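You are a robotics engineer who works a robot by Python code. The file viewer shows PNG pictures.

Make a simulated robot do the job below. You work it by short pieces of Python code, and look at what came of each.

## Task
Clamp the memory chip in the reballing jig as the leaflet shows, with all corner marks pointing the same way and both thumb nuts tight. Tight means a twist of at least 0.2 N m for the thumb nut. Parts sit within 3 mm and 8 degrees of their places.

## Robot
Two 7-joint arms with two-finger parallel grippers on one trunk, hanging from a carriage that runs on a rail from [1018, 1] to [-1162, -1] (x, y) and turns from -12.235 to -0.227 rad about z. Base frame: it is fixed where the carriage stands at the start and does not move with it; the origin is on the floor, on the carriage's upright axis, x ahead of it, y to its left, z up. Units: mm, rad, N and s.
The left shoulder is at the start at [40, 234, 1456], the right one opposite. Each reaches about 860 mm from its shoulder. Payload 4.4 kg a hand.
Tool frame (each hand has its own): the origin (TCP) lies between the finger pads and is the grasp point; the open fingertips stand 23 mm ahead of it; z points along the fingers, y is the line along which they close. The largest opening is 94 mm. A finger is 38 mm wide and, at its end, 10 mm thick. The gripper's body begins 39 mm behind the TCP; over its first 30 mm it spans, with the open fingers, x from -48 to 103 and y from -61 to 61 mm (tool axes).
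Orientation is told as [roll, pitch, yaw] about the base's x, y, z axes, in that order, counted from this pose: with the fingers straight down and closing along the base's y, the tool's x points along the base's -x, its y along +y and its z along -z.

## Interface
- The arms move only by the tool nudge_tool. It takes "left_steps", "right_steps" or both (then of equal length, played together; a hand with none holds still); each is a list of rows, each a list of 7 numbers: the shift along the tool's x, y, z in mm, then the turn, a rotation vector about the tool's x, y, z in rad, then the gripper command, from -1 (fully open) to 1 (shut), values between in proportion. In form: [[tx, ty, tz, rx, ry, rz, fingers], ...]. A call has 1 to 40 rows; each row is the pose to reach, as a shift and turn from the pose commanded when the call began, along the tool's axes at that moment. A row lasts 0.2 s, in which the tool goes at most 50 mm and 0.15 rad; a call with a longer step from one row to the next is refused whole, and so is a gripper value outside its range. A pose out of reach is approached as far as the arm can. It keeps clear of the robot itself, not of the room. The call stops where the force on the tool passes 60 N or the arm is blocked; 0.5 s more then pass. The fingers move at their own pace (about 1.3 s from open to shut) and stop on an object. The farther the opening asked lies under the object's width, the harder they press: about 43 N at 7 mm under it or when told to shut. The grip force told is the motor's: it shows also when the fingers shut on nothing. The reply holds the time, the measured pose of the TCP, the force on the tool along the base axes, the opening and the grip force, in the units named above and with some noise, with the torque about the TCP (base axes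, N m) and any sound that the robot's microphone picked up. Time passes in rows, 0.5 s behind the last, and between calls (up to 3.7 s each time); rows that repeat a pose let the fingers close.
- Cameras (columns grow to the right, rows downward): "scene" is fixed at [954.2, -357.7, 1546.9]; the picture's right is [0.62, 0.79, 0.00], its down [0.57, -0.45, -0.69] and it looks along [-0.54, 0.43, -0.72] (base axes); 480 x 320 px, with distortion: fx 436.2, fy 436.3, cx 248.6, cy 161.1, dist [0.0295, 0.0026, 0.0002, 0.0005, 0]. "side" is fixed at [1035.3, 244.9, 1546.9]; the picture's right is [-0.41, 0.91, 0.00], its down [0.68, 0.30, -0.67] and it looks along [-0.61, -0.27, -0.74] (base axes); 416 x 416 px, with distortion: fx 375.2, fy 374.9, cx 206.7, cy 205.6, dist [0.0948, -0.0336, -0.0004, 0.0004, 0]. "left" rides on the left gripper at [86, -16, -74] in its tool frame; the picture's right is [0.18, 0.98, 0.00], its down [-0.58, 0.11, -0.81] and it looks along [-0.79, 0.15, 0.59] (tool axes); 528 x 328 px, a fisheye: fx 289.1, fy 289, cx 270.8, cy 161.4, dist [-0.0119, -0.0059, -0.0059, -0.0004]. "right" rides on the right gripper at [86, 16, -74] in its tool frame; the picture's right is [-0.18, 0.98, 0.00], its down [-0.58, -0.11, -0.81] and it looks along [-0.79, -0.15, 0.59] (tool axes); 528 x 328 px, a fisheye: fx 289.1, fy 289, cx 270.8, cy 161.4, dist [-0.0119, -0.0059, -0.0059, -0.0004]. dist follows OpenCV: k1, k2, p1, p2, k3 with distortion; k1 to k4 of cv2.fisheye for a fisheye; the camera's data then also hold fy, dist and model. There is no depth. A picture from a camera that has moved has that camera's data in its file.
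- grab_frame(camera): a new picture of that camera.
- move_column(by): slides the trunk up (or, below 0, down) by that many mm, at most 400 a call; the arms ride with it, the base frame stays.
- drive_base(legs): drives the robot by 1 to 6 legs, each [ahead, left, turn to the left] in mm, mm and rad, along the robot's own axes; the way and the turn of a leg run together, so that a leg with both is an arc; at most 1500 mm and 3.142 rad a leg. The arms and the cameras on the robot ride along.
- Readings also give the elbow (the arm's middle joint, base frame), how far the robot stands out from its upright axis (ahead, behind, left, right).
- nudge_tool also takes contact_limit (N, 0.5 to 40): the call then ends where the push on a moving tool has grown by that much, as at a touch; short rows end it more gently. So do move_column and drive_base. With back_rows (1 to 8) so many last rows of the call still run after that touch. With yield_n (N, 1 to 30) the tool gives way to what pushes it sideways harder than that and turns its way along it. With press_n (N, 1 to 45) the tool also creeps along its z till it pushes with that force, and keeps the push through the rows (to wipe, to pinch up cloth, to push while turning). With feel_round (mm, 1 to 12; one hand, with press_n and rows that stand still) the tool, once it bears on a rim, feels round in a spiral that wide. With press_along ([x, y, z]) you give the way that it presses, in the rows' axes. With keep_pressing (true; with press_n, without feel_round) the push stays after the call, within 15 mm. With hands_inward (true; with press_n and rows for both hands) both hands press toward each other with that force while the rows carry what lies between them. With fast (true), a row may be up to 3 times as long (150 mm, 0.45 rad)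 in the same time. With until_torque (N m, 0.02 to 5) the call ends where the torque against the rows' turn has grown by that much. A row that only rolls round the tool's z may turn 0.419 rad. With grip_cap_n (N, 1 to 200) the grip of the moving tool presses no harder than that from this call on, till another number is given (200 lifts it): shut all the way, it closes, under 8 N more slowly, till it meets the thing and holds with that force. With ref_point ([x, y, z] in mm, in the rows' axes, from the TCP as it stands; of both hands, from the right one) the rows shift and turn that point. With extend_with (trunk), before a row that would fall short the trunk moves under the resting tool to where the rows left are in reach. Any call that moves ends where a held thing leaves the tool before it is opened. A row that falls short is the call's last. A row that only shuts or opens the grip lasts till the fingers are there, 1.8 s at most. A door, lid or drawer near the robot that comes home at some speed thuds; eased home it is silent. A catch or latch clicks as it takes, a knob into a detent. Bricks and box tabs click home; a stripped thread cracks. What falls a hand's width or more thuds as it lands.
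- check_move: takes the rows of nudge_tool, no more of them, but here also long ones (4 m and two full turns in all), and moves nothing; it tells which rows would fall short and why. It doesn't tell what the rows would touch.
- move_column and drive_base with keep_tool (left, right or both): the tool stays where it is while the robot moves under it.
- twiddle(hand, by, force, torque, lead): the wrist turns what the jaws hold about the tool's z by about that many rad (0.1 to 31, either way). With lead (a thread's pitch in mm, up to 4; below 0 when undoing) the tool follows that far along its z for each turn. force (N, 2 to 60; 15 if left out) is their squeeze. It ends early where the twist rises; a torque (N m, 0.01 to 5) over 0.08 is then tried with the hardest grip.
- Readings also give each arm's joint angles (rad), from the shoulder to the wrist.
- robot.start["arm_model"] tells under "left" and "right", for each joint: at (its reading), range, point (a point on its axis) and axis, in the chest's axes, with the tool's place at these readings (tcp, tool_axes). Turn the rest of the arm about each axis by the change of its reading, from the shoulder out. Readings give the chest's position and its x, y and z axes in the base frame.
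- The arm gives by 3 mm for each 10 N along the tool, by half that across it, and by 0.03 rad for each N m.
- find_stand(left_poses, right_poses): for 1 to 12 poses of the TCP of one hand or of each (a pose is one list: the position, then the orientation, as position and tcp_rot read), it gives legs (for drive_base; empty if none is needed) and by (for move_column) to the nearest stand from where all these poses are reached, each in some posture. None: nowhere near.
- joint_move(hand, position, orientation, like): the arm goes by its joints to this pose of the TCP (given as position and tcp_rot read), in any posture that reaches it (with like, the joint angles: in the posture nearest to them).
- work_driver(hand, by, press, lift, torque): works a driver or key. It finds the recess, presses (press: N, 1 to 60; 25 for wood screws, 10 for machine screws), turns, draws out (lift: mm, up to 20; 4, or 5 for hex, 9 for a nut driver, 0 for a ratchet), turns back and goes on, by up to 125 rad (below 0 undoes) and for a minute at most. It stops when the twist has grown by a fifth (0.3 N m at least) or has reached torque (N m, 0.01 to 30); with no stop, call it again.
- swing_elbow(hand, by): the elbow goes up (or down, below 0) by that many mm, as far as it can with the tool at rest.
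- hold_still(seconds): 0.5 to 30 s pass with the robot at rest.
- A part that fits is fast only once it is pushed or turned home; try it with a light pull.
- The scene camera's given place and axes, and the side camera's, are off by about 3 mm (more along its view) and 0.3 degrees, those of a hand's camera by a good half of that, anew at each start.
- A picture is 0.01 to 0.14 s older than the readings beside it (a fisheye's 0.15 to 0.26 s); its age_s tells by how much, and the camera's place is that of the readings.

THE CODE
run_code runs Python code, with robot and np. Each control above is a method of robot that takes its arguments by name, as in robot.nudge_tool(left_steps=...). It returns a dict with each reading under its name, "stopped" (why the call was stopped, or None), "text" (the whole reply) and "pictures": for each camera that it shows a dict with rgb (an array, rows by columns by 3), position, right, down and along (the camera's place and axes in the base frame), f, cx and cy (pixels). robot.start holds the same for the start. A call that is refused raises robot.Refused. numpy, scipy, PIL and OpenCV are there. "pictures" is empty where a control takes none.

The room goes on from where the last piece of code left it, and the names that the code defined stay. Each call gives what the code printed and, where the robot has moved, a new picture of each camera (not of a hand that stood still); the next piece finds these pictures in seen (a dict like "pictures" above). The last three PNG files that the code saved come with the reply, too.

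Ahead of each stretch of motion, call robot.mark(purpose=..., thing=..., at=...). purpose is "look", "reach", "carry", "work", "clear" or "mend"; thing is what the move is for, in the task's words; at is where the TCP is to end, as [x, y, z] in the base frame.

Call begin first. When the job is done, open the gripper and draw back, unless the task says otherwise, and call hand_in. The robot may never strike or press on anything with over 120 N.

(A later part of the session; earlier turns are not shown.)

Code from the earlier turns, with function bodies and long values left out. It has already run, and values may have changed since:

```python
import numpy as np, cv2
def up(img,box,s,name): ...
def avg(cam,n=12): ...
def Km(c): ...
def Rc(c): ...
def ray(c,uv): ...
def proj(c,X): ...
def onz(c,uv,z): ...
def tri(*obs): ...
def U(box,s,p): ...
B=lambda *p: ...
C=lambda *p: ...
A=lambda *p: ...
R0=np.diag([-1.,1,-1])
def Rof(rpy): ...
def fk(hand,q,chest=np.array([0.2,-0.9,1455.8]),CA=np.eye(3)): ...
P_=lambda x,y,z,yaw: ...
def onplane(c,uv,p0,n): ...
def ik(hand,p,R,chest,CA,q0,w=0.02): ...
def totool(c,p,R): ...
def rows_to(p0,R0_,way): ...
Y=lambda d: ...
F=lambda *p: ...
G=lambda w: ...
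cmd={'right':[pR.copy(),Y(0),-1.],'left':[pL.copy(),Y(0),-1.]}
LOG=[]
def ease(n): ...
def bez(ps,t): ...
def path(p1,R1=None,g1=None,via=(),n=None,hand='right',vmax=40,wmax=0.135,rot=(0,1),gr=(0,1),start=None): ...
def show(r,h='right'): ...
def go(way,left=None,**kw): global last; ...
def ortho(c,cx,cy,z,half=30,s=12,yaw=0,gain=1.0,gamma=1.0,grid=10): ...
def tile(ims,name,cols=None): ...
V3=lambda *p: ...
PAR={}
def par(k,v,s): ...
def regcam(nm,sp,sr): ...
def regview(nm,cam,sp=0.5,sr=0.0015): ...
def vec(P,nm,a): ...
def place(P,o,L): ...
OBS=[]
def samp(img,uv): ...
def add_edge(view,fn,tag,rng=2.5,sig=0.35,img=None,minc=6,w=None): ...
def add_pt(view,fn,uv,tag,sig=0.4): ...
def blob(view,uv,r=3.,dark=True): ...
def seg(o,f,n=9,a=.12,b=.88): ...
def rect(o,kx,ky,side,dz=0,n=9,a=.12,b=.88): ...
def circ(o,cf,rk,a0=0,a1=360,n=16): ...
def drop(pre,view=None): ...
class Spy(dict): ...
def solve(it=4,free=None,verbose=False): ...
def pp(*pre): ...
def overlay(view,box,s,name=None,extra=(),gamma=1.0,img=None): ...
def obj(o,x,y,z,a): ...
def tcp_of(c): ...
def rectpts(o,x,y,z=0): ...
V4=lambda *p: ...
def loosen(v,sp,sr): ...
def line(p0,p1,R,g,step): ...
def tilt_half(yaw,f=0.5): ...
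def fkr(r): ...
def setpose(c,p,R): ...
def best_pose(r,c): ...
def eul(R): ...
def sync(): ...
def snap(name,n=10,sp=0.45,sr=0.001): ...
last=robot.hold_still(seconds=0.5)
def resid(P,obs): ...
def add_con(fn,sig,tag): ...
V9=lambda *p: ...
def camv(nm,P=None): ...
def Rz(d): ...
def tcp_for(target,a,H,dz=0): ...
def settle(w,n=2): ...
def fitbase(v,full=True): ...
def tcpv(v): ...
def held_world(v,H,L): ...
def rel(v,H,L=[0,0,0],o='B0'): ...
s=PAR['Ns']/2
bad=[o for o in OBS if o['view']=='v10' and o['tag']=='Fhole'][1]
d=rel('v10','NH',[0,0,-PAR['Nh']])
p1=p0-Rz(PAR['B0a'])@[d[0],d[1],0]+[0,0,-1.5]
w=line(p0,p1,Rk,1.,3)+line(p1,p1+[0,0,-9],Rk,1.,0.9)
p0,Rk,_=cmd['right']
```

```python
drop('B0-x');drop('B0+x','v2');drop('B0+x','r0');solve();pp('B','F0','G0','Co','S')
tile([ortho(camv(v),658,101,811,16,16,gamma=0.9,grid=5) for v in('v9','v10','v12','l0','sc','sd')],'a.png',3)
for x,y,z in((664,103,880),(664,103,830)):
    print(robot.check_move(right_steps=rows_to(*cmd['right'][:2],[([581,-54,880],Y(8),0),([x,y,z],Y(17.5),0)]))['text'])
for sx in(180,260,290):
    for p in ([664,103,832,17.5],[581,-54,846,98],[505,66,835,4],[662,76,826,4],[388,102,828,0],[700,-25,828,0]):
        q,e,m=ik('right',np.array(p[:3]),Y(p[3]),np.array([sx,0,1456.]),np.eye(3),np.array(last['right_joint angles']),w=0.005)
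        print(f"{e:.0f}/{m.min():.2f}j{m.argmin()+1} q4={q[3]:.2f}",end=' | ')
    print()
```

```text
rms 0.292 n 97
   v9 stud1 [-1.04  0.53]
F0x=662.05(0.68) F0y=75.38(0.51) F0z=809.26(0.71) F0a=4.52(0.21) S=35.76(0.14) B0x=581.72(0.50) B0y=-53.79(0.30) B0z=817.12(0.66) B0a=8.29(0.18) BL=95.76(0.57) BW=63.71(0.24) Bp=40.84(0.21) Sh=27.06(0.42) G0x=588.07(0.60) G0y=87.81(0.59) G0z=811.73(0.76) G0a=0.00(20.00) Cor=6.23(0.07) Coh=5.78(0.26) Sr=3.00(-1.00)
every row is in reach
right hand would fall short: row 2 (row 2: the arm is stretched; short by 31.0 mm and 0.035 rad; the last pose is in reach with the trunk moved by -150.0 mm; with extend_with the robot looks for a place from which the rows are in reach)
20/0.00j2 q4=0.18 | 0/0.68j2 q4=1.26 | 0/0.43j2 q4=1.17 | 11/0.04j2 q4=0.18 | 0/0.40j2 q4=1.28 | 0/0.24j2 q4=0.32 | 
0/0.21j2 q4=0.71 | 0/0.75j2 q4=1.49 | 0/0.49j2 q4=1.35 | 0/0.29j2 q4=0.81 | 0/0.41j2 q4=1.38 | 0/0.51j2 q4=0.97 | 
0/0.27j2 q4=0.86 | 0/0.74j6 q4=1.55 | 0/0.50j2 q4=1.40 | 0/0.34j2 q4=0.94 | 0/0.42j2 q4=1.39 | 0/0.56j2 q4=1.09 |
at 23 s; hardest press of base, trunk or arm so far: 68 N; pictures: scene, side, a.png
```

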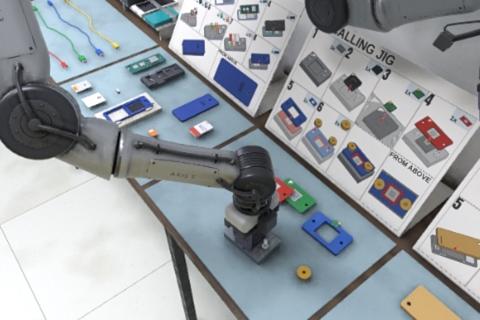

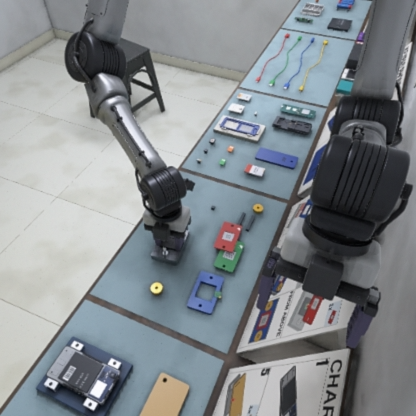

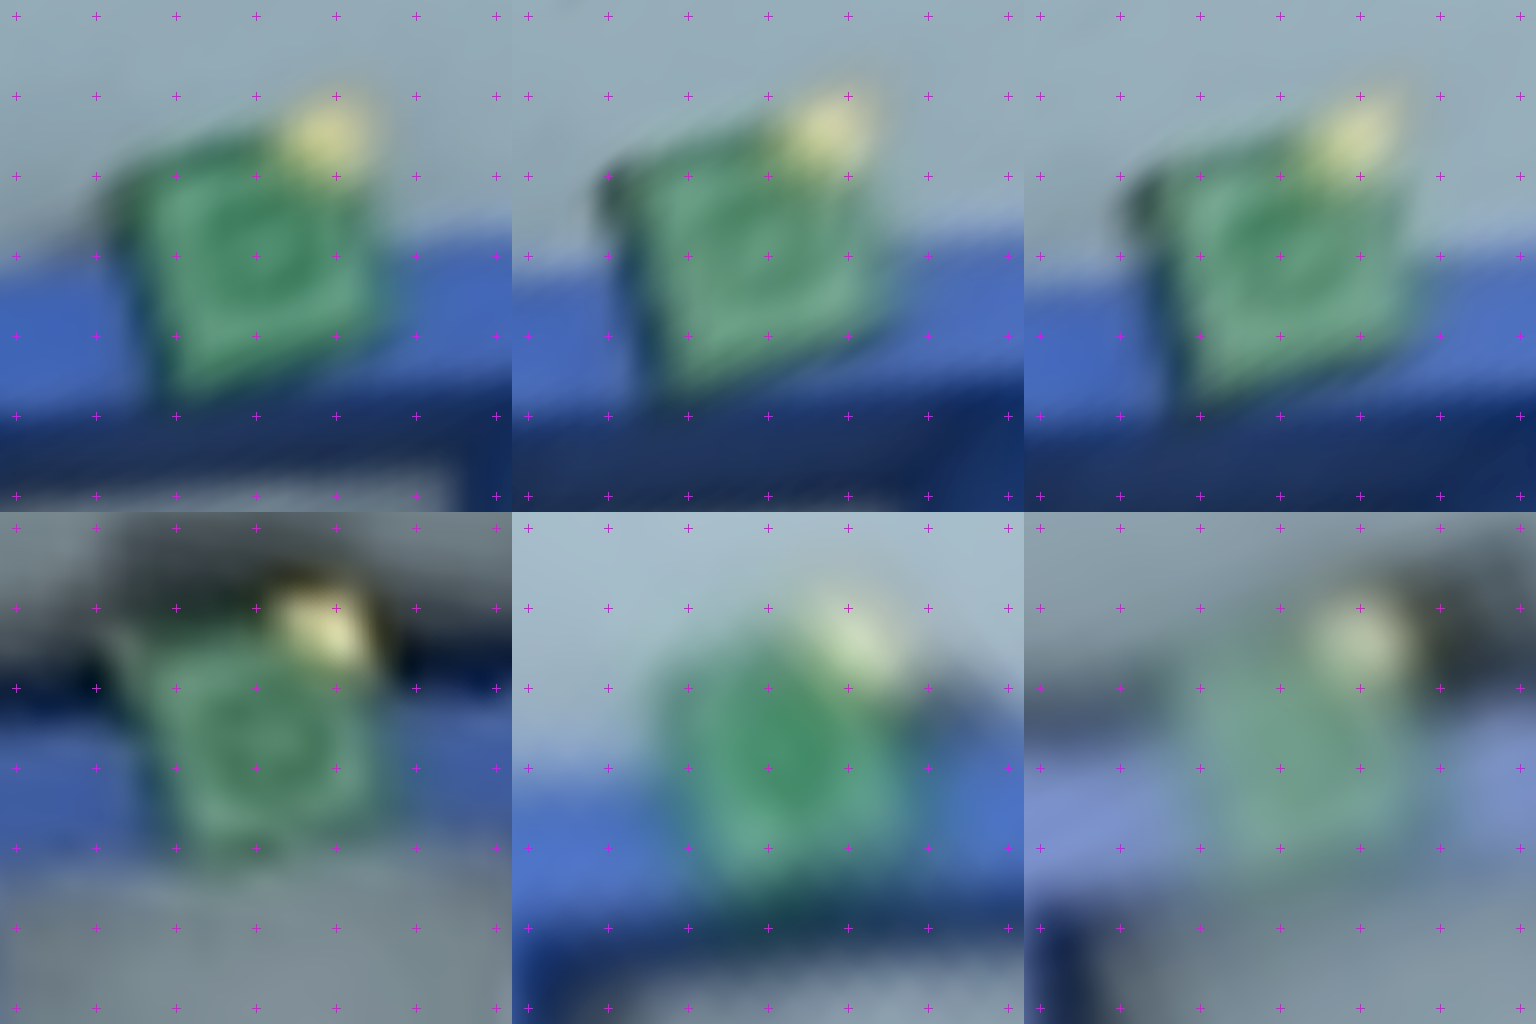

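```python
robot.mark(purpose='clear',thing='black nest',at=[581,-54,870])
p0,Rk,_=cmd['right'];p1=p0+[0,0,2.5]
r=go([(p1,Rk,1.),(p1,Rk,G(50))]+line(p1,p1+[0,0,14],Rk,G(50),7));sync()
v13=snap('v13',sp=1,sr=0.002)
if not r['stopped'] and r['right_finger_gap']>45:
    robot.mark(purpose='reach',thing='memory chip',at=[664,103.5,833])
    p0=cmd['right'][0]
    w=path([569,103.5,880],Y(17),G(50),via=[p0+[0,20,35]])
    w=[(a,b,G(50) if i<2 else G(30)) for i,(a,b,c) in enumerate(w)]
    r=go(w);sync()
    if not r['stopped']:
        x0=r['robot x, y, heading'][0]
        r=robot.drive_base(legs=[[95,0,0]]);last=r;LOG.append(r);show(r);print(r['robot x, y, heading'],r['left_elbow'],r['left_position'],r['stands out'])
        cmd['right'][0]=cmd['right'][0]+[r['robot x, y, heading'][0]-x0,0,0];sync()
overlay('v13',(160,0,400,190),5,'a.png',gamma=0.7)
```

```text
stopped: None | t 24.8 | pos [580.0, -54.3, 856.3] rot deg [ 0.06 -0.17  8.31] | F [0.0, 0.8, -0.3] M [0.01, 0.01, -0.01] | gap 50.0 grip 0.1
   q [0.527, 0.269, -1.293, 1.297, 0.611, -1.258, 0.89] elbow [412.0, -303.2, 1142.3] chest [180.0, 0.7, 1456.0]
   > right joints allow a turn about the tool's z of: [2.793, -4.363]
   > hardest press of base, trunk or arm so far: 68 N
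   > stops so far: 1
pose [580.64 -54.56 855.95] [ 0.08 -0.19  8.29]  minus cmd [-0.56 -0.06 -0.05] [ 0.08 -0.19  0.21]
stopped: None | t 26.8 | pos [568.3, 103.0, 880.1] rot deg [-0.06  0.23 16.9 ] | F [-0.5, 0.0, -0.2] M [0.02, 0.0, 0.03] | gap 30.3 grip 0.2
   q [0.586, -0.091, -1.361, 1.042, 0.576, -1.312, 0.86] elbow [429.7, -170.0, 1152.3] chest [180.1, 0.4, 1455.7]
   > right joints allow a turn about the tool's z of: [1.571, -4.189]
   > hardest press of base, trunk or arm so far: 68 N
   > stops so far: 1
pose [568.25 103.26 880.19] [-0.02  0.07 16.95]  minus cmd [-0.75 -0.24  0.19] [-0.02  0.07 -0.05]
stopped: None | t 28.3 | pos [662.7, 105.5, 879.0] rot deg [ 0.06  0.23 16.9 ] | F [-1.3, 0.2, 0.1] M [0.0, 0.0, -0.01] | gap 30.3 grip 0.0
   q [0.586, -0.091, -1.361, 1.04, 0.576, -1.311, 0.859] elbow [519.5, -171.7, 1152.7] chest [273.6, -0.0, 1455.4]
   > hardest press of base, trunk or arm so far: 68 N
   > stops so far: 1
[274.3, 0.8, -0.002] [532.6, 271.4, 1149.8] [887.2, 270.2, 1140.9] [640.0, 94.0, 334.0, 297.0]
pose [662.26 104.38 879.46] [ 0.08  0.08 16.95]  minus cmd [-2.94  0.88 -0.54] [ 0.08  0.08 -0.05]
at 28 s; hardest press of base, trunk or arm so far: 68 N; pictures: scene, right, left, side, a.png
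```

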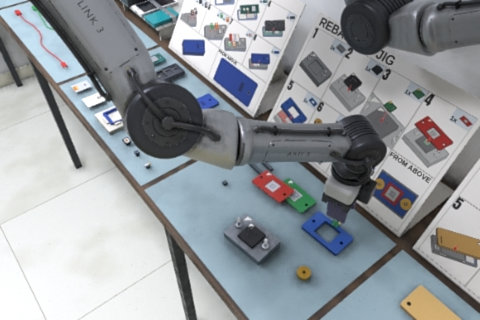

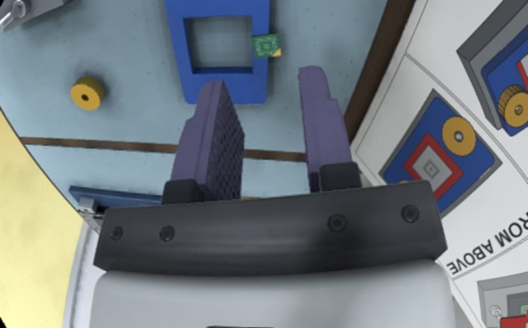

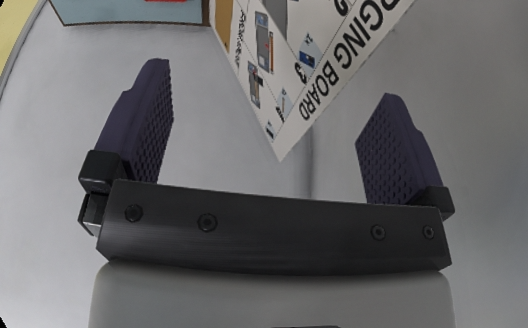

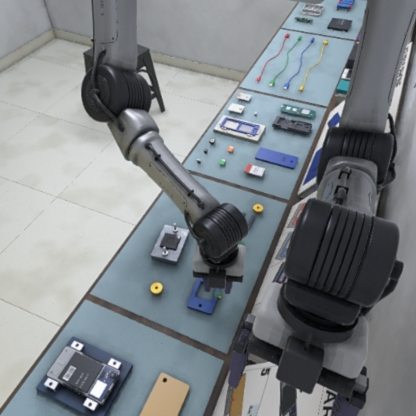

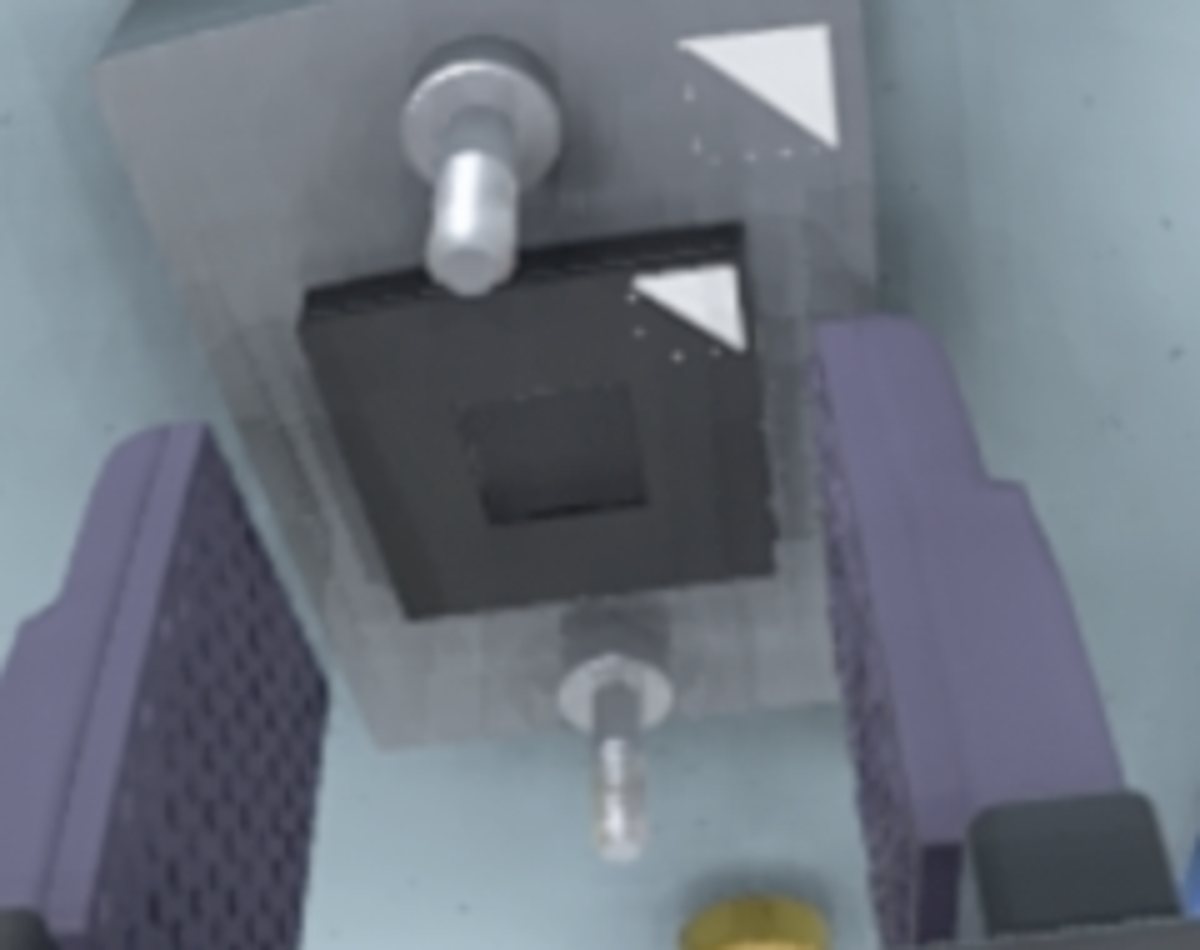

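```python
v14=snap('v14',sp=2,sr=0.002)
pm,Rm=sync();cmd['right'][0]=pm+[0.3,0,0]
tg=np.array([658.3,101.7,0])+Rz(17)@[6,0,0]+[0,0,840.5]
r=go(settle(path(tg,Y(17),G(30),vmax=14)));sync()
v15=snap('v15');overlay('v15',(160,20,400,200),6,'a.png',[rectpts('F0',90,55),rectpts('F0',38,38)],gamma=0.9)
tile([ortho(camv('v15'),658.3,101.7,811,14,28,yaw=17,gamma=0.9,grid=5),ortho(camv('v14'),658.3,101.7,811,14,28,yaw=17,gamma=0.9,grid=5)],'b.png')
```

```text
pose [662.26 104.38 879.46] [ 0.08  0.08 16.95]  minus cmd [-2.94  0.88 -0.54] [ 0.08  0.08 -0.05]
stopped: None | t 29.6 | pos [664.0, 103.9, 840.3] rot deg [ 0.06  0.23 16.9 ] | F [0.1, 0.2, 1.3] M [-0.02, 0.02, -0.02] | gap 30.3 grip 0.1
   q [0.565, -0.157, -1.36, 0.836, 0.569, -1.18, 0.792] elbow [514.5, -146.3, 1152.2] chest [273.4, -0.8, 1456.6]
   > right joints allow a turn about the tool's z of: [1.222, -4.014]
   > hardest press of base, trunk or arm so far: 68 N
   > stops so far: 1
pose [663.18 103.69 840.99] [ 0.05  0.1  16.94]  minus cmd [-0.86  0.23  0.49] [ 0.05  0.1  -0.06]
at 30 s; hardest press of base, trunk or arm so far: 68 N; pictures: scene, right, side, a.png, b.png
```

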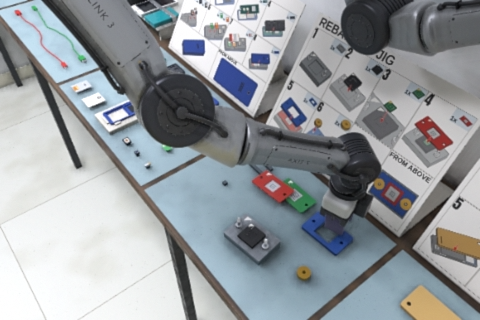

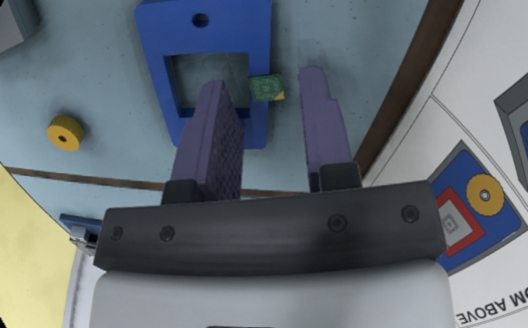

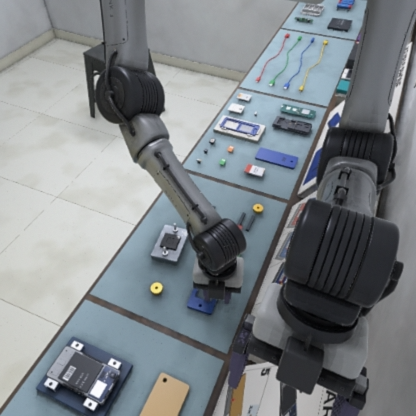

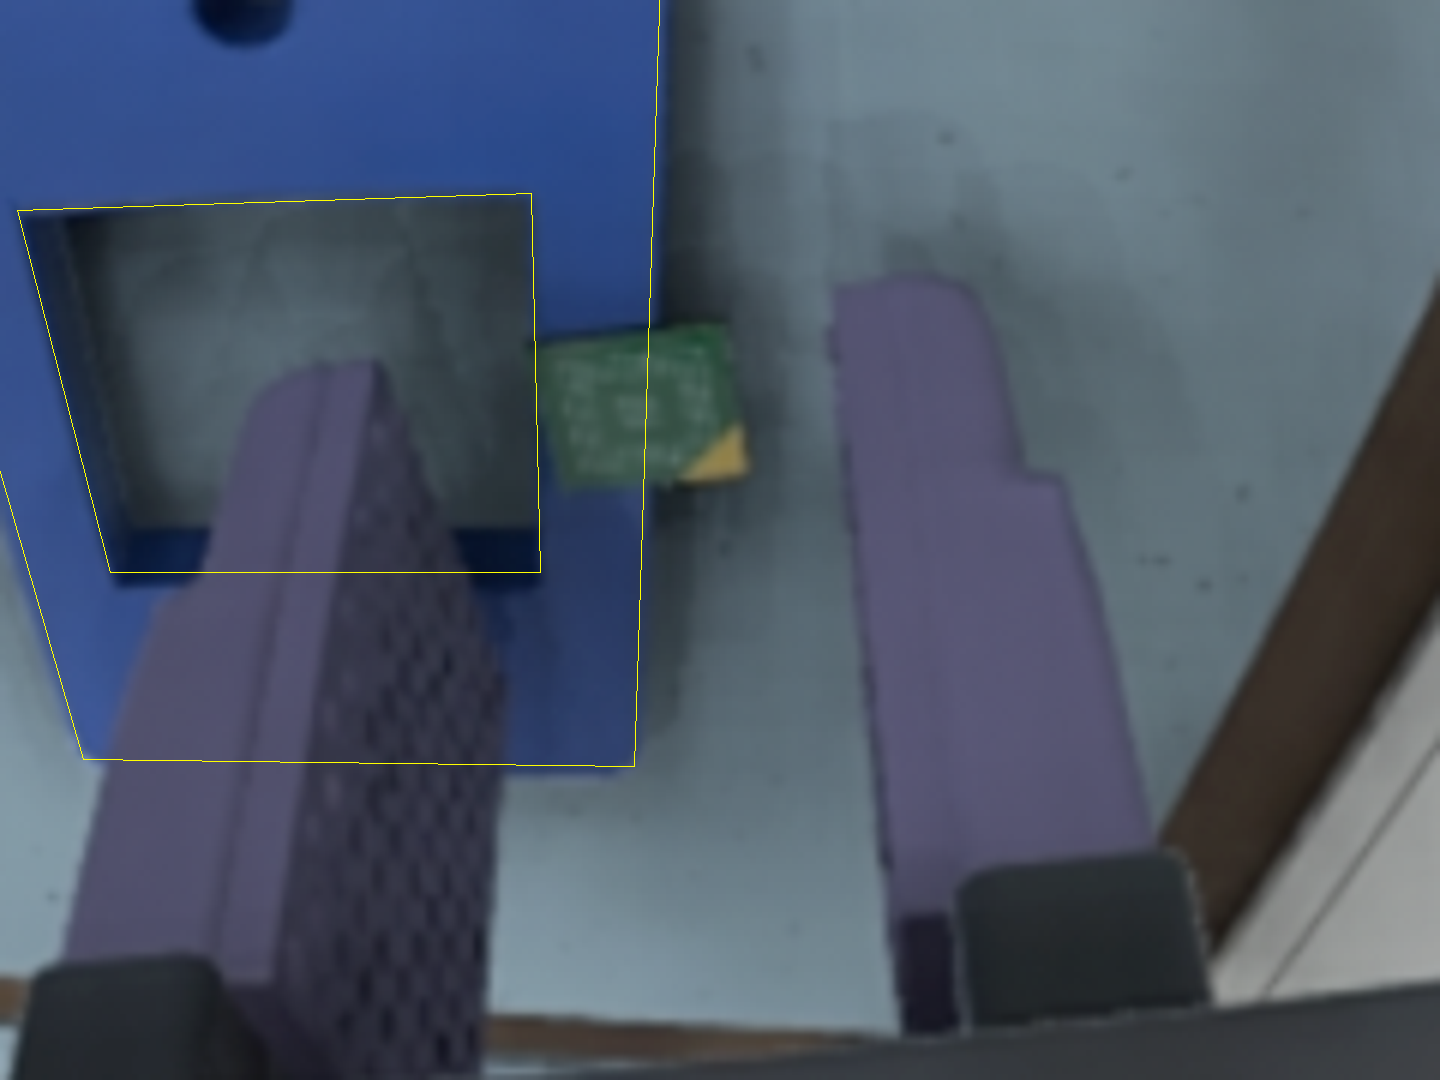

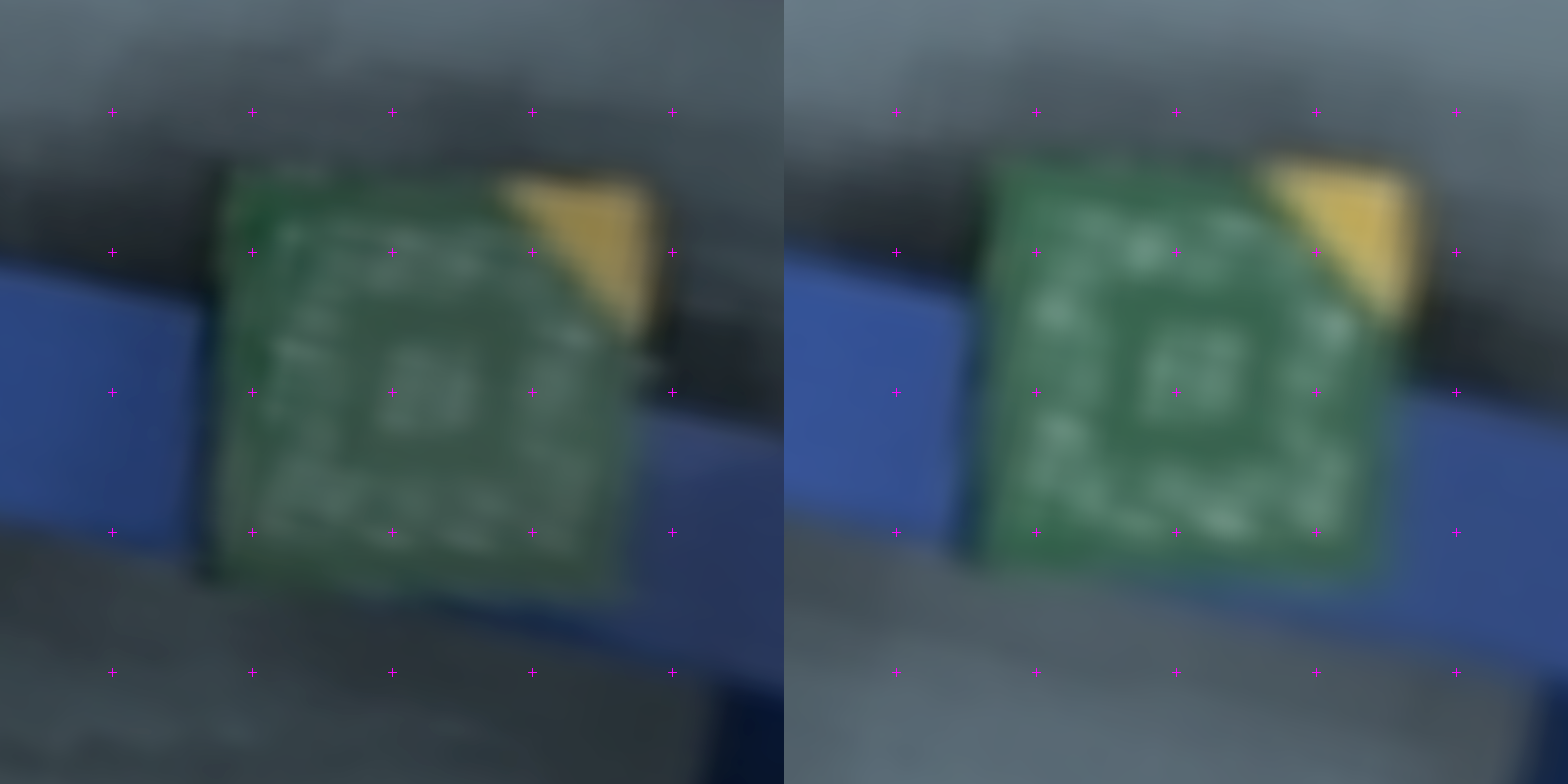

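```python
obj('C0',659.3,102,811,14);par('Cs',15,0.5);par('Ch',1.5,0.5);par('Fh',7,1);par('Hr',3.3,0.5)
add_con(lambda P:P['C0z']-P['Ch']-P['F0z'],0.15,'kC');add_con(lambda P:P['F0z']-P['Fh']-P['Tz'],0.15,'kF')
blue=[-1,-0.3,1.3];grn=[-.3,1,-.9]
for k in range(3):
    drop('C0');drop('F0')
    for v in('v15','v14'):
        add_edge(v,rect('C0','Cs','Cs','+x',a=.1,b=.55),'C0+x',rng=3 if k==0 else 1.5,w=grn,minc=3)
        add_edge(v,rect('C0','Cs','Cs','-x'),'C0-x',rng=3 if k==0 else 1.5,w=[0,1,0],minc=3)
        add_edge(v,rect('C0','Cs','Cs','+y',a=.05,b=.95),'C0+y',rng=3 if k==0 else 1.5,w=grn,minc=3)
        add_edge(v,rect('C0','Cs','Cs','-y'),'C0-y',rng=3 if k==0 else 1.5,w=grn,minc=3)
        add_edge(v,rect('F0','Fwx','Fwy','-x'),'F0w-x',rng=3,w=blue)
        add_edge(v,rect('F0','Fwx','Fwy','+x',a=.82,b=.96,n=4),'F0w+x',rng=3,w=[0,0,1])
        add_edge(v,rect('F0','Fwx','Fwy','+x',a=.03,b=.14,n=4),'F0w+x',rng=3,w=[0,0,1])
        add_edge(v,rect('F0','Fwx','Fwy','+x',a=.82,b=.96,n=4,dz=lambda P:-P['Fh']),'F0w+xb',rng=3,w=[0,1,0])
        add_edge(v,rect('F0','Fwx','Fwy','-y'),'F0w-y',rng=2,w=[0,0,1])
        add_edge(v,rect('F0','Fwx','Fwy','+y',a=.05,b=.25,n=4),'F0w+y',rng=2,w=blue)
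        add_edge(v,rect('F0','FL','FW','-y',a=.08,b=.9),'F0-y',rng=3,w=blue)
        add_edge(v,rect('F0','FL','FW','+y',a=.1,b=.33),'F0+y',rng=3,w=blue)
        add_edge(v,rect('F0','FL','FW','+y',a=.62,b=.9),'F0+y',rng=3,w=blue)
        add_edge(v,rect('F0','FL','FW','+x',a=.78,b=.92,n=4),'F0+x',rng=3,w=blue)
    add_edge('v15',circ('F0',lambda P:[-P['S'],0,0],'Hr'),'F0h',rng=2.5,w=[0,0,1])
    for v in('v9','v10'):
        add_edge(v,rect('F0','FL','FW','+x'),'F0+x',rng=2,w=blue)
        add_edge(v,rect('F0','FL','FW','+y',a=.08,b=.33),'F0+y',rng=2,w=blue)
        add_edge(v,rect('F0','Fwx','Fwy','-x'),'F0w-x',rng=2,w=blue)
        add_edge(v,rect('F0','Fwx','Fwy','-y'),'F0w-y',rng=2,w=blue)
        add_edge(v,rect('F0','FL','FW','-x',dz=lambda P:-P['Fh']),'F0-xb',rng=2,w=[0,1,0])
    if k==0:
        for v,u in(('v15',(62,138)),('v14',(85,97))): add_pt(v,lambda P:place(P,'nB',[0,0,0]),blob(v,u,5),'nBhole',0.3)
    solve()
pp('C0','Cs','Ch','F','Hr','S','nB','Tz','Cr');print(tcpv('v15')[0])
overlay('v15',(110,0,350,180),6,'a.png',[rectpts('C0',PAR['Cs'],PAR['Cs'])],gamma=0.8)
```

```text
rms 0.341 n 140
   v9 stud1 [-0.99  0.63]
rms 0.28 n 140
   T finger [ 0.81 -0.44]
   v9 stud1 [-1.01  0.62]
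rms 0.278 n 140
   T finger [ 0.81 -0.44]
   v9 stud1 [-1.01  0.62]
Cs_t0=0.74(2.47) Cs_r0=0.0040(0.0028) Cs_t1=2.84(2.55) Cs_r1=-0.0017(0.0027) Cs_t2=0.19(2.10) Cs_r2=-0.0002(0.0026) Cr_t0=1.13(0.28) Cr_r0=0.0029(0.0016) Cr_t1=-0.59(0.41) Cr_r1=-0.0003(0.0015) Cr_t2=-0.87(0.46) Cr_r2=-0.0012(0.0013) F0x=662.28(0.53) F0y=75.44(0.37) F0z=809.42(0.40) F0a=4.44(0.12) FL=91.14(0.37) FW=55.99(0.18) Fwx=39.71(0.15) Fwy=37.95(0.14) S=35.73(0.11) Sh=26.97(0.43) nBx=700.60(0.59) nBy=-25.75(0.39) nBz=814.24(0.46) nBa=0.00(20.00) Tz=801.87(0.38) Sr=3.00(-1.00) C0x=659.23(0.63) C0y=102.42(0.40) C0z=810.62(0.59) C0a=15.66(0.70) Cs=14.80(0.11) Ch=1.22(0.42) Fh=7.58(0.14) Hr=3.37(0.09)
[662.71161394 103.67723951 840.80462598]
at 30 s; hardest press of base, trunk or arm so far: 68 N; pictures: a.png
```

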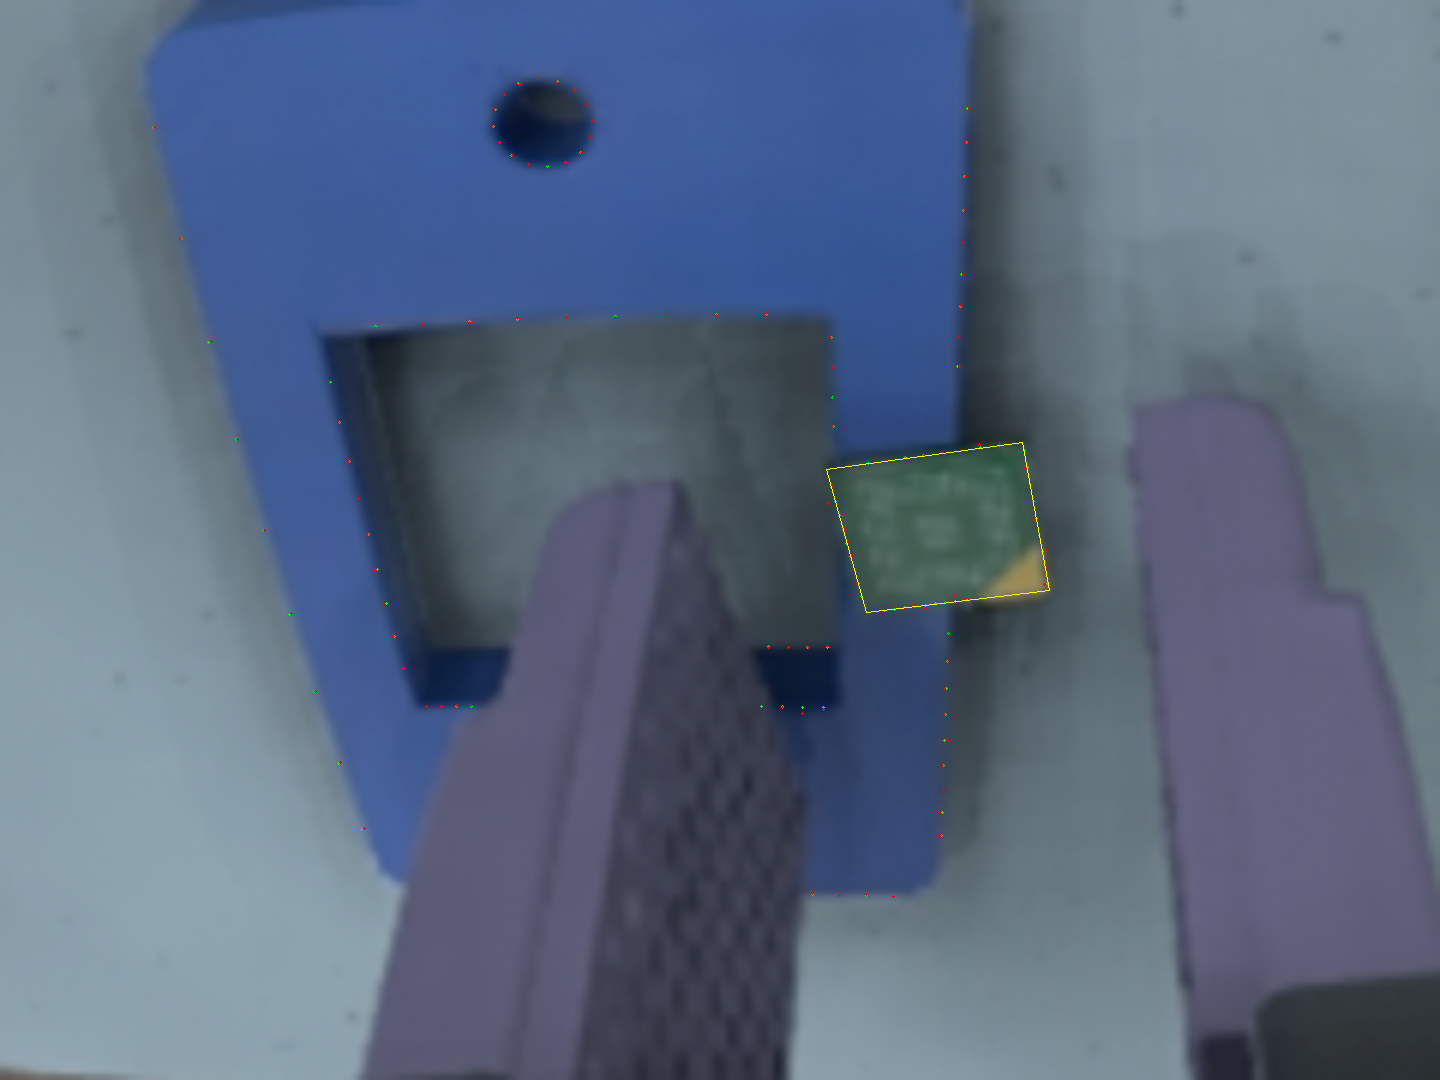

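```python
pv=tcpv('v15')[0];off=cmd['right'][0]-pv;print('cmd-true',off)
ya=15.0
tg=np.array([PAR['C0x'],PAR['C0y'],0])+Rz(ya)@[5.5,-0.6,0]+[off[0]*0.8,off[1]*0.8,0]
Rk=Y(ya);g=G(24)
w=line(cmd['right'][0],tg+[0,0,835],Rk,g,3)+line(tg+[0,0,835],tg+[0,0,830],Rk,g,0.5)
r=go(w,contact_limit=2.5);sync()
v16=snap('v16')
def fitframe(v,rng=2.5):
    drop('C0',v);drop('F0',v)
    add_edge(v,rect('C0','Cs','Cs','+x',a=.1,b=.55),'C0+x',rng=rng,w=grn,minc=3)
    add_edge(v,rect('C0','Cs','Cs','-x'),'C0-x',rng=rng,w=[0,1,0],minc=3)
    add_edge(v,rect('C0','Cs','Cs','+y',a=.05,b=.95),'C0+y',rng=rng,w=grn,minc=3)
    add_edge(v,rect('C0','Cs','Cs','-y'),'C0-y',rng=rng,w=grn,minc=3)
    add_edge(v,rect('F0','Fwx','Fwy','-x'),'F0w-x',rng=rng,w=blue)
    add_edge(v,rect('F0','Fwx','Fwy','-y'),'F0w-y',rng=rng,w=[0,0,1])
    add_edge(v,rect('F0','FL','FW','-y',a=.08,b=.9),'F0-y',rng=rng,w=blue)
    add_edge(v,rect('F0','FL','FW','+y',a=.1,b=.33),'F0+y',rng=rng,w=blue)
    add_edge(v,rect('F0','FL','FW','+y',a=.62,b=.9),'F0+y',rng=rng,w=blue)
    add_edge(v,rect('F0','FL','FW','+x',a=.78,b=.92,n=4),'F0+x',rng=rng,w=blue)
    add_edge(v,circ('F0',lambda P:[-P['S'],0,0],'Hr'),'F0h',rng=rng,w=[0,0,1])
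for k in(3,1.5): fitframe('v16',k);solve()
pp('C0','F0');p,R=tcpv('v16');print(p,eul(R),'chip in tool',R.T@(place(PAR,'C0',[0,0,0])-p))
overlay('v16',(170,20,370,170),7,'a.png',[rectpts('C0',PAR['Cs'],PAR['Cs'])],gamma=0.8)
```

```text
cmd-true [ 1.3262146  -0.22300928 -0.30462598]
stopped: stopped in row 10 (right hand): the force on the tool changed by as much as was asked; the commanded pose now lies on the row's line, as far along as the tool got | t 32.1 | pos [665.5, 102.7, 832.5] rot deg [ 0.11  0.   15.07] | F [0.7, -1.3, 0.7] M [0.0, 0.02, -0.04] | gap 25.3 grip 0.2
   q [0.562, -0.175, -1.349, 0.784, 0.564, -1.152, 0.803] elbow [511.8, -136.7, 1150.4] chest [273.4, -0.8, 1456.5]
   > right joints allow a turn about the tool's z of: [1.047, -4.014]
   > hardest press of base, trunk or arm so far: 68 N
   > stops so far: 1
   > stopped in row 10 (right hand): the force on the tool changed by as much as was asked; the commanded pose now lies on the row's line, as far along as the tool got
pose [665.69 102.35 833.27] [ 0.09 -0.03 15.05]  minus cmd [ 0.19 -0.35  0.77] [ 0.09 -0.03  0.05]
rms 0.284 n 151
   T finger [ 0.87 -0.44]
   T finger [-0.84  0.05]
   v9 stud1 [-1.02  0.62]
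rms 0.278 n 151
   T finger [ 0.87 -0.43]
   T finger [-0.84  0.05]
   v9 stud1 [-1.02  0.62]
F0x=662.36(0.50) F0y=75.48(0.33) F0z=809.40(0.40) F0a=4.41(0.11) C0x=659.33(0.60) C0y=102.43(0.35) C0z=810.58(0.56) C0a=15.28(0.54)
[665.46583225 102.31311283 833.50829319] [ 0.08 -0.03 15.06] chip in tool [ 5.90697424  1.67389204 22.92341753]
at 32 s; hardest press of base, trunk or arm so far: 68 N; pictures: scene, right, side, a.png
```

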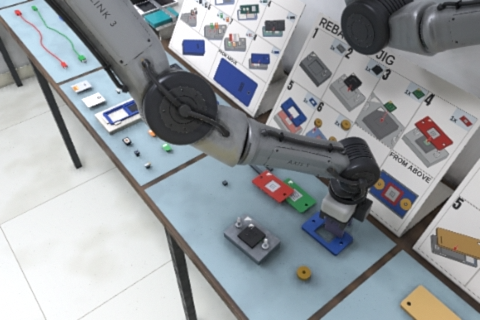

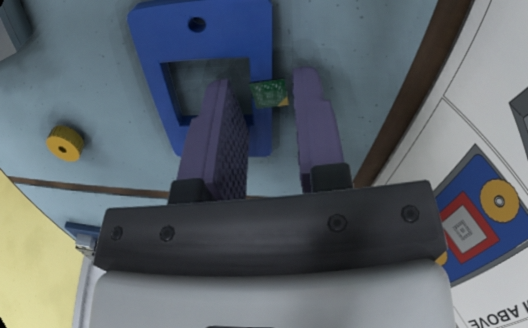

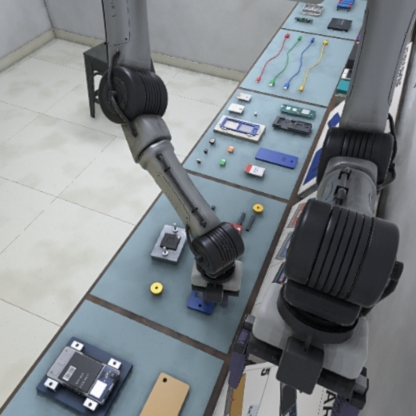

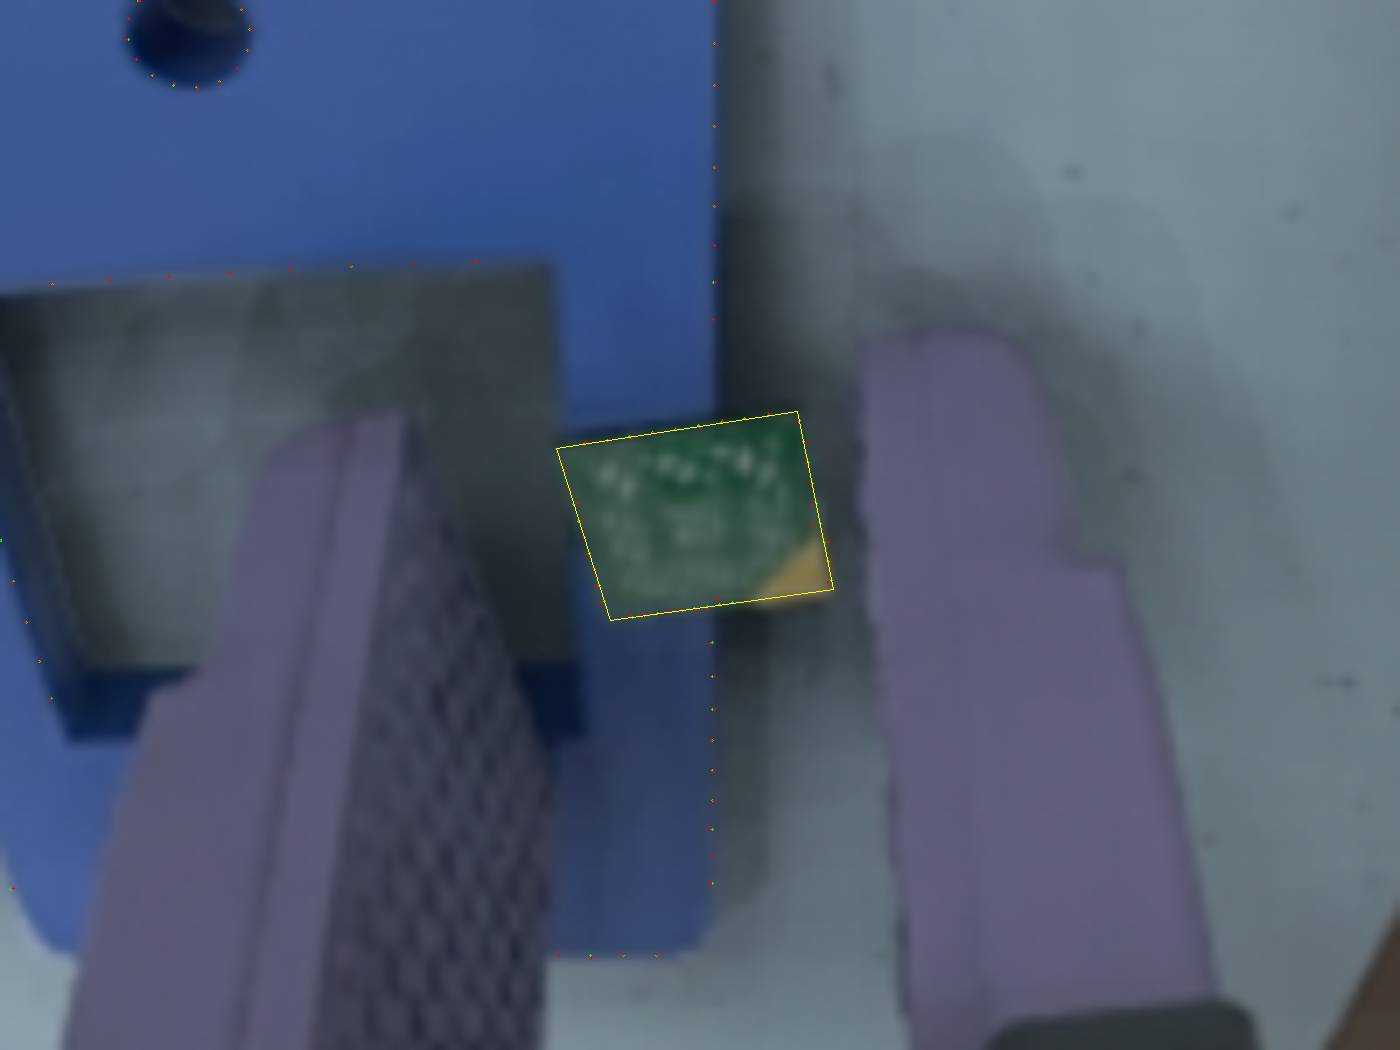

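```python
p0,Rk,g=cmd['right'];p1=p0+Rz(ya)@[0,0.9,-0.8]
r=go([(p1,Rk,g)]*3);sync()
v17=snap('v17')
for k in(3,1.5): fitframe('v17',k);solve()
pp('C0','F0','fz','fx')
for v in('v16','v17'):
    p,R=tcpv(v);print(p,eul(R),'chip in tool',R.T@(place(PAR,'C0',[0,0,0])-p))
overlay('v17',(170,20,370,170),7,'a.png',[rectpts('C0',PAR['Cs'],PAR['Cs'])],gamma=0.8)
```

```text
stopped: None | t 32.9 | pos [665.2, 103.1, 832.5] rot deg [-0.06  0.06 15.07] | F [-0.8, -2.9, 3.6] M [-0.11, -0.01, -0.06] | gap 24.6 grip 0.4
   q [0.562, -0.178, -1.349, 0.778, 0.56, -1.152, 0.805] elbow [511.8, -142.2, 1152.1] chest [273.4, -1.1, 1456.6]
   > right joints allow a turn about the tool's z of: [1.047, -4.014]
   > hardest press of base, trunk or arm so far: 68 N
   > stops so far: 1
pose [665.35 102.43 832.9 ] [-0.14 -0.04 15.  ]  minus cmd [ 0.09 -1.14  1.2 ] [-0.14 -0.04  0.  ]
rms 0.298 n 162
   T finger [ 0.91 -0.43]
   T finger [-0.89  0.04]
   v9 stud1 [-1.03  0.63]
rms 0.284 n 162
   T finger [ 0.91 -0.43]
   T finger [-0.89  0.04]
   v9 stud1 [-1.03  0.62]
F0x=662.39(0.49) F0y=75.42(0.31) F0z=809.40(0.40) F0a=4.36(0.10) fx=17.86(0.32) fz=22.82(0.41) C0x=659.37(0.58) C0y=102.33(0.32) C0z=810.58(0.55) C0a=15.19(0.46)
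[665.58003875 102.229959   833.4002987 ] [ 0.08 -0.03 15.05] chip in tool [ 5.98479209  1.67153529 22.81436673]
[665.06290349 102.67509688 833.21013405] [-0.14 -0.04 15.03] chip in tool [ 5.60250706  1.19556182 22.6187304 ]
at 33 s; hardest press of base, trunk or arm so far: 68 N; pictures: scene, side, a.png
```

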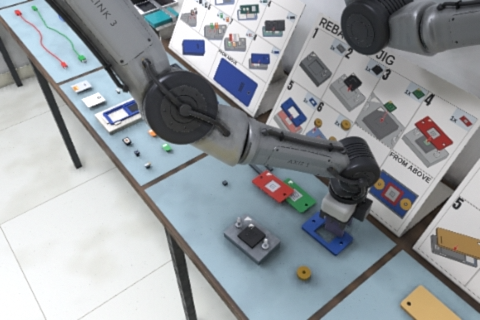

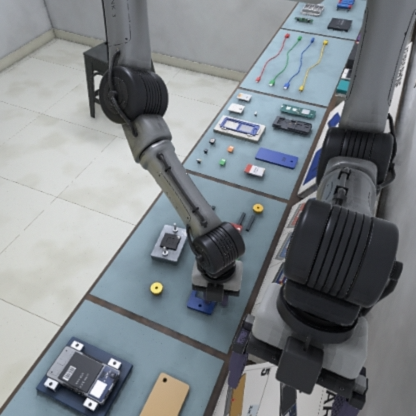

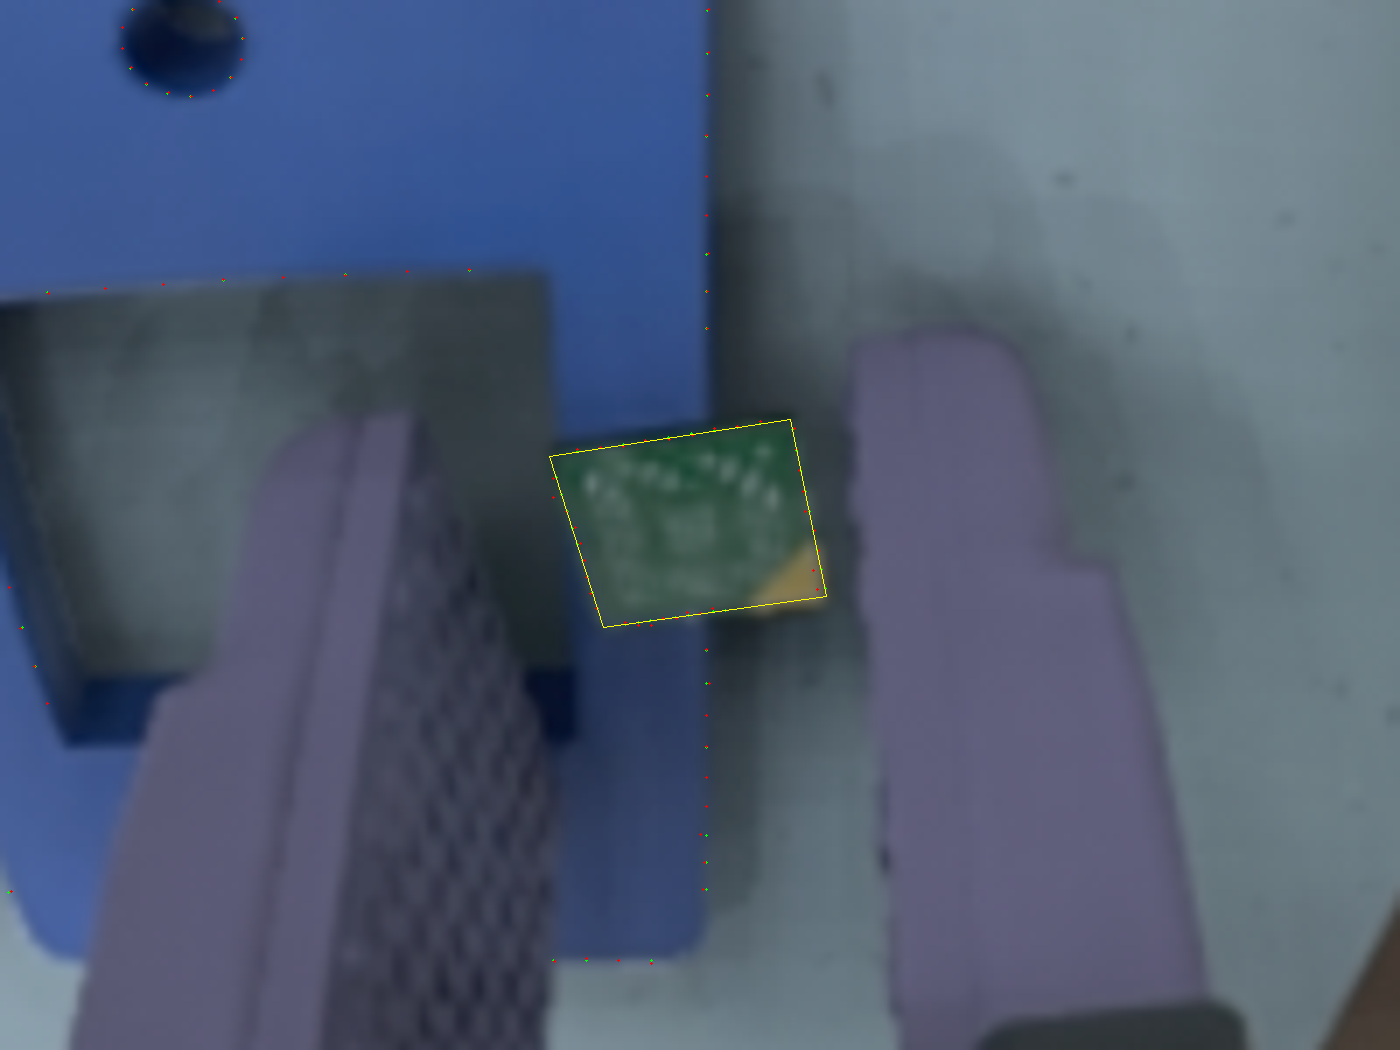

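```python
p0,Rk,g=cmd['right'];p1=p0+[0,0,1.0]
robot.mark(purpose='reach',thing='memory chip',at=[float(v) for v in p1])
r=go([(p1,Rk,g),(p1,Rk,g),(p1,Rk,G(11.5)),(p1,Rk,G(11.5)),(p1,Rk,G(11.5))],grip_cap_n=12);sync()
v18=snap('v18')
overlay('v18',(170,20,370,170),7,'a.png',[rectpts('C0',PAR['Cs'],PAR['Cs']),rectpts('F0',PAR['Fwx'],PAR['Fwy'])],gamma=0.8)
```

```text
stopped: None | t 34.7 | pos [666.6, 104.0, 833.2] rot deg [-0.06  0.06 15.07] | F [-1.1, 0.4, -0.6] M [-0.02, -0.02, 0.0] | gap 14.4 grip 8.7
   q [0.56, -0.178, -1.349, 0.782, 0.559, -1.154, 0.806] elbow [512.2, -139.8, 1150.5] chest [273.4, -0.7, 1456.6]
   > right joints allow a turn about the tool's z of: [1.047, -4.014]
   > hardest press of base, trunk or arm so far: 68 N
   > stops so far: 1
pose [665.4  103.88 833.33] [-0.09 -0.02 15.  ]  minus cmd [0.13 0.31 0.63] [-0.09 -0.02  0.  ]
at 35 s; hardest press of base, trunk or arm so far: 68 N; pictures: scene, right, side, a.png
```

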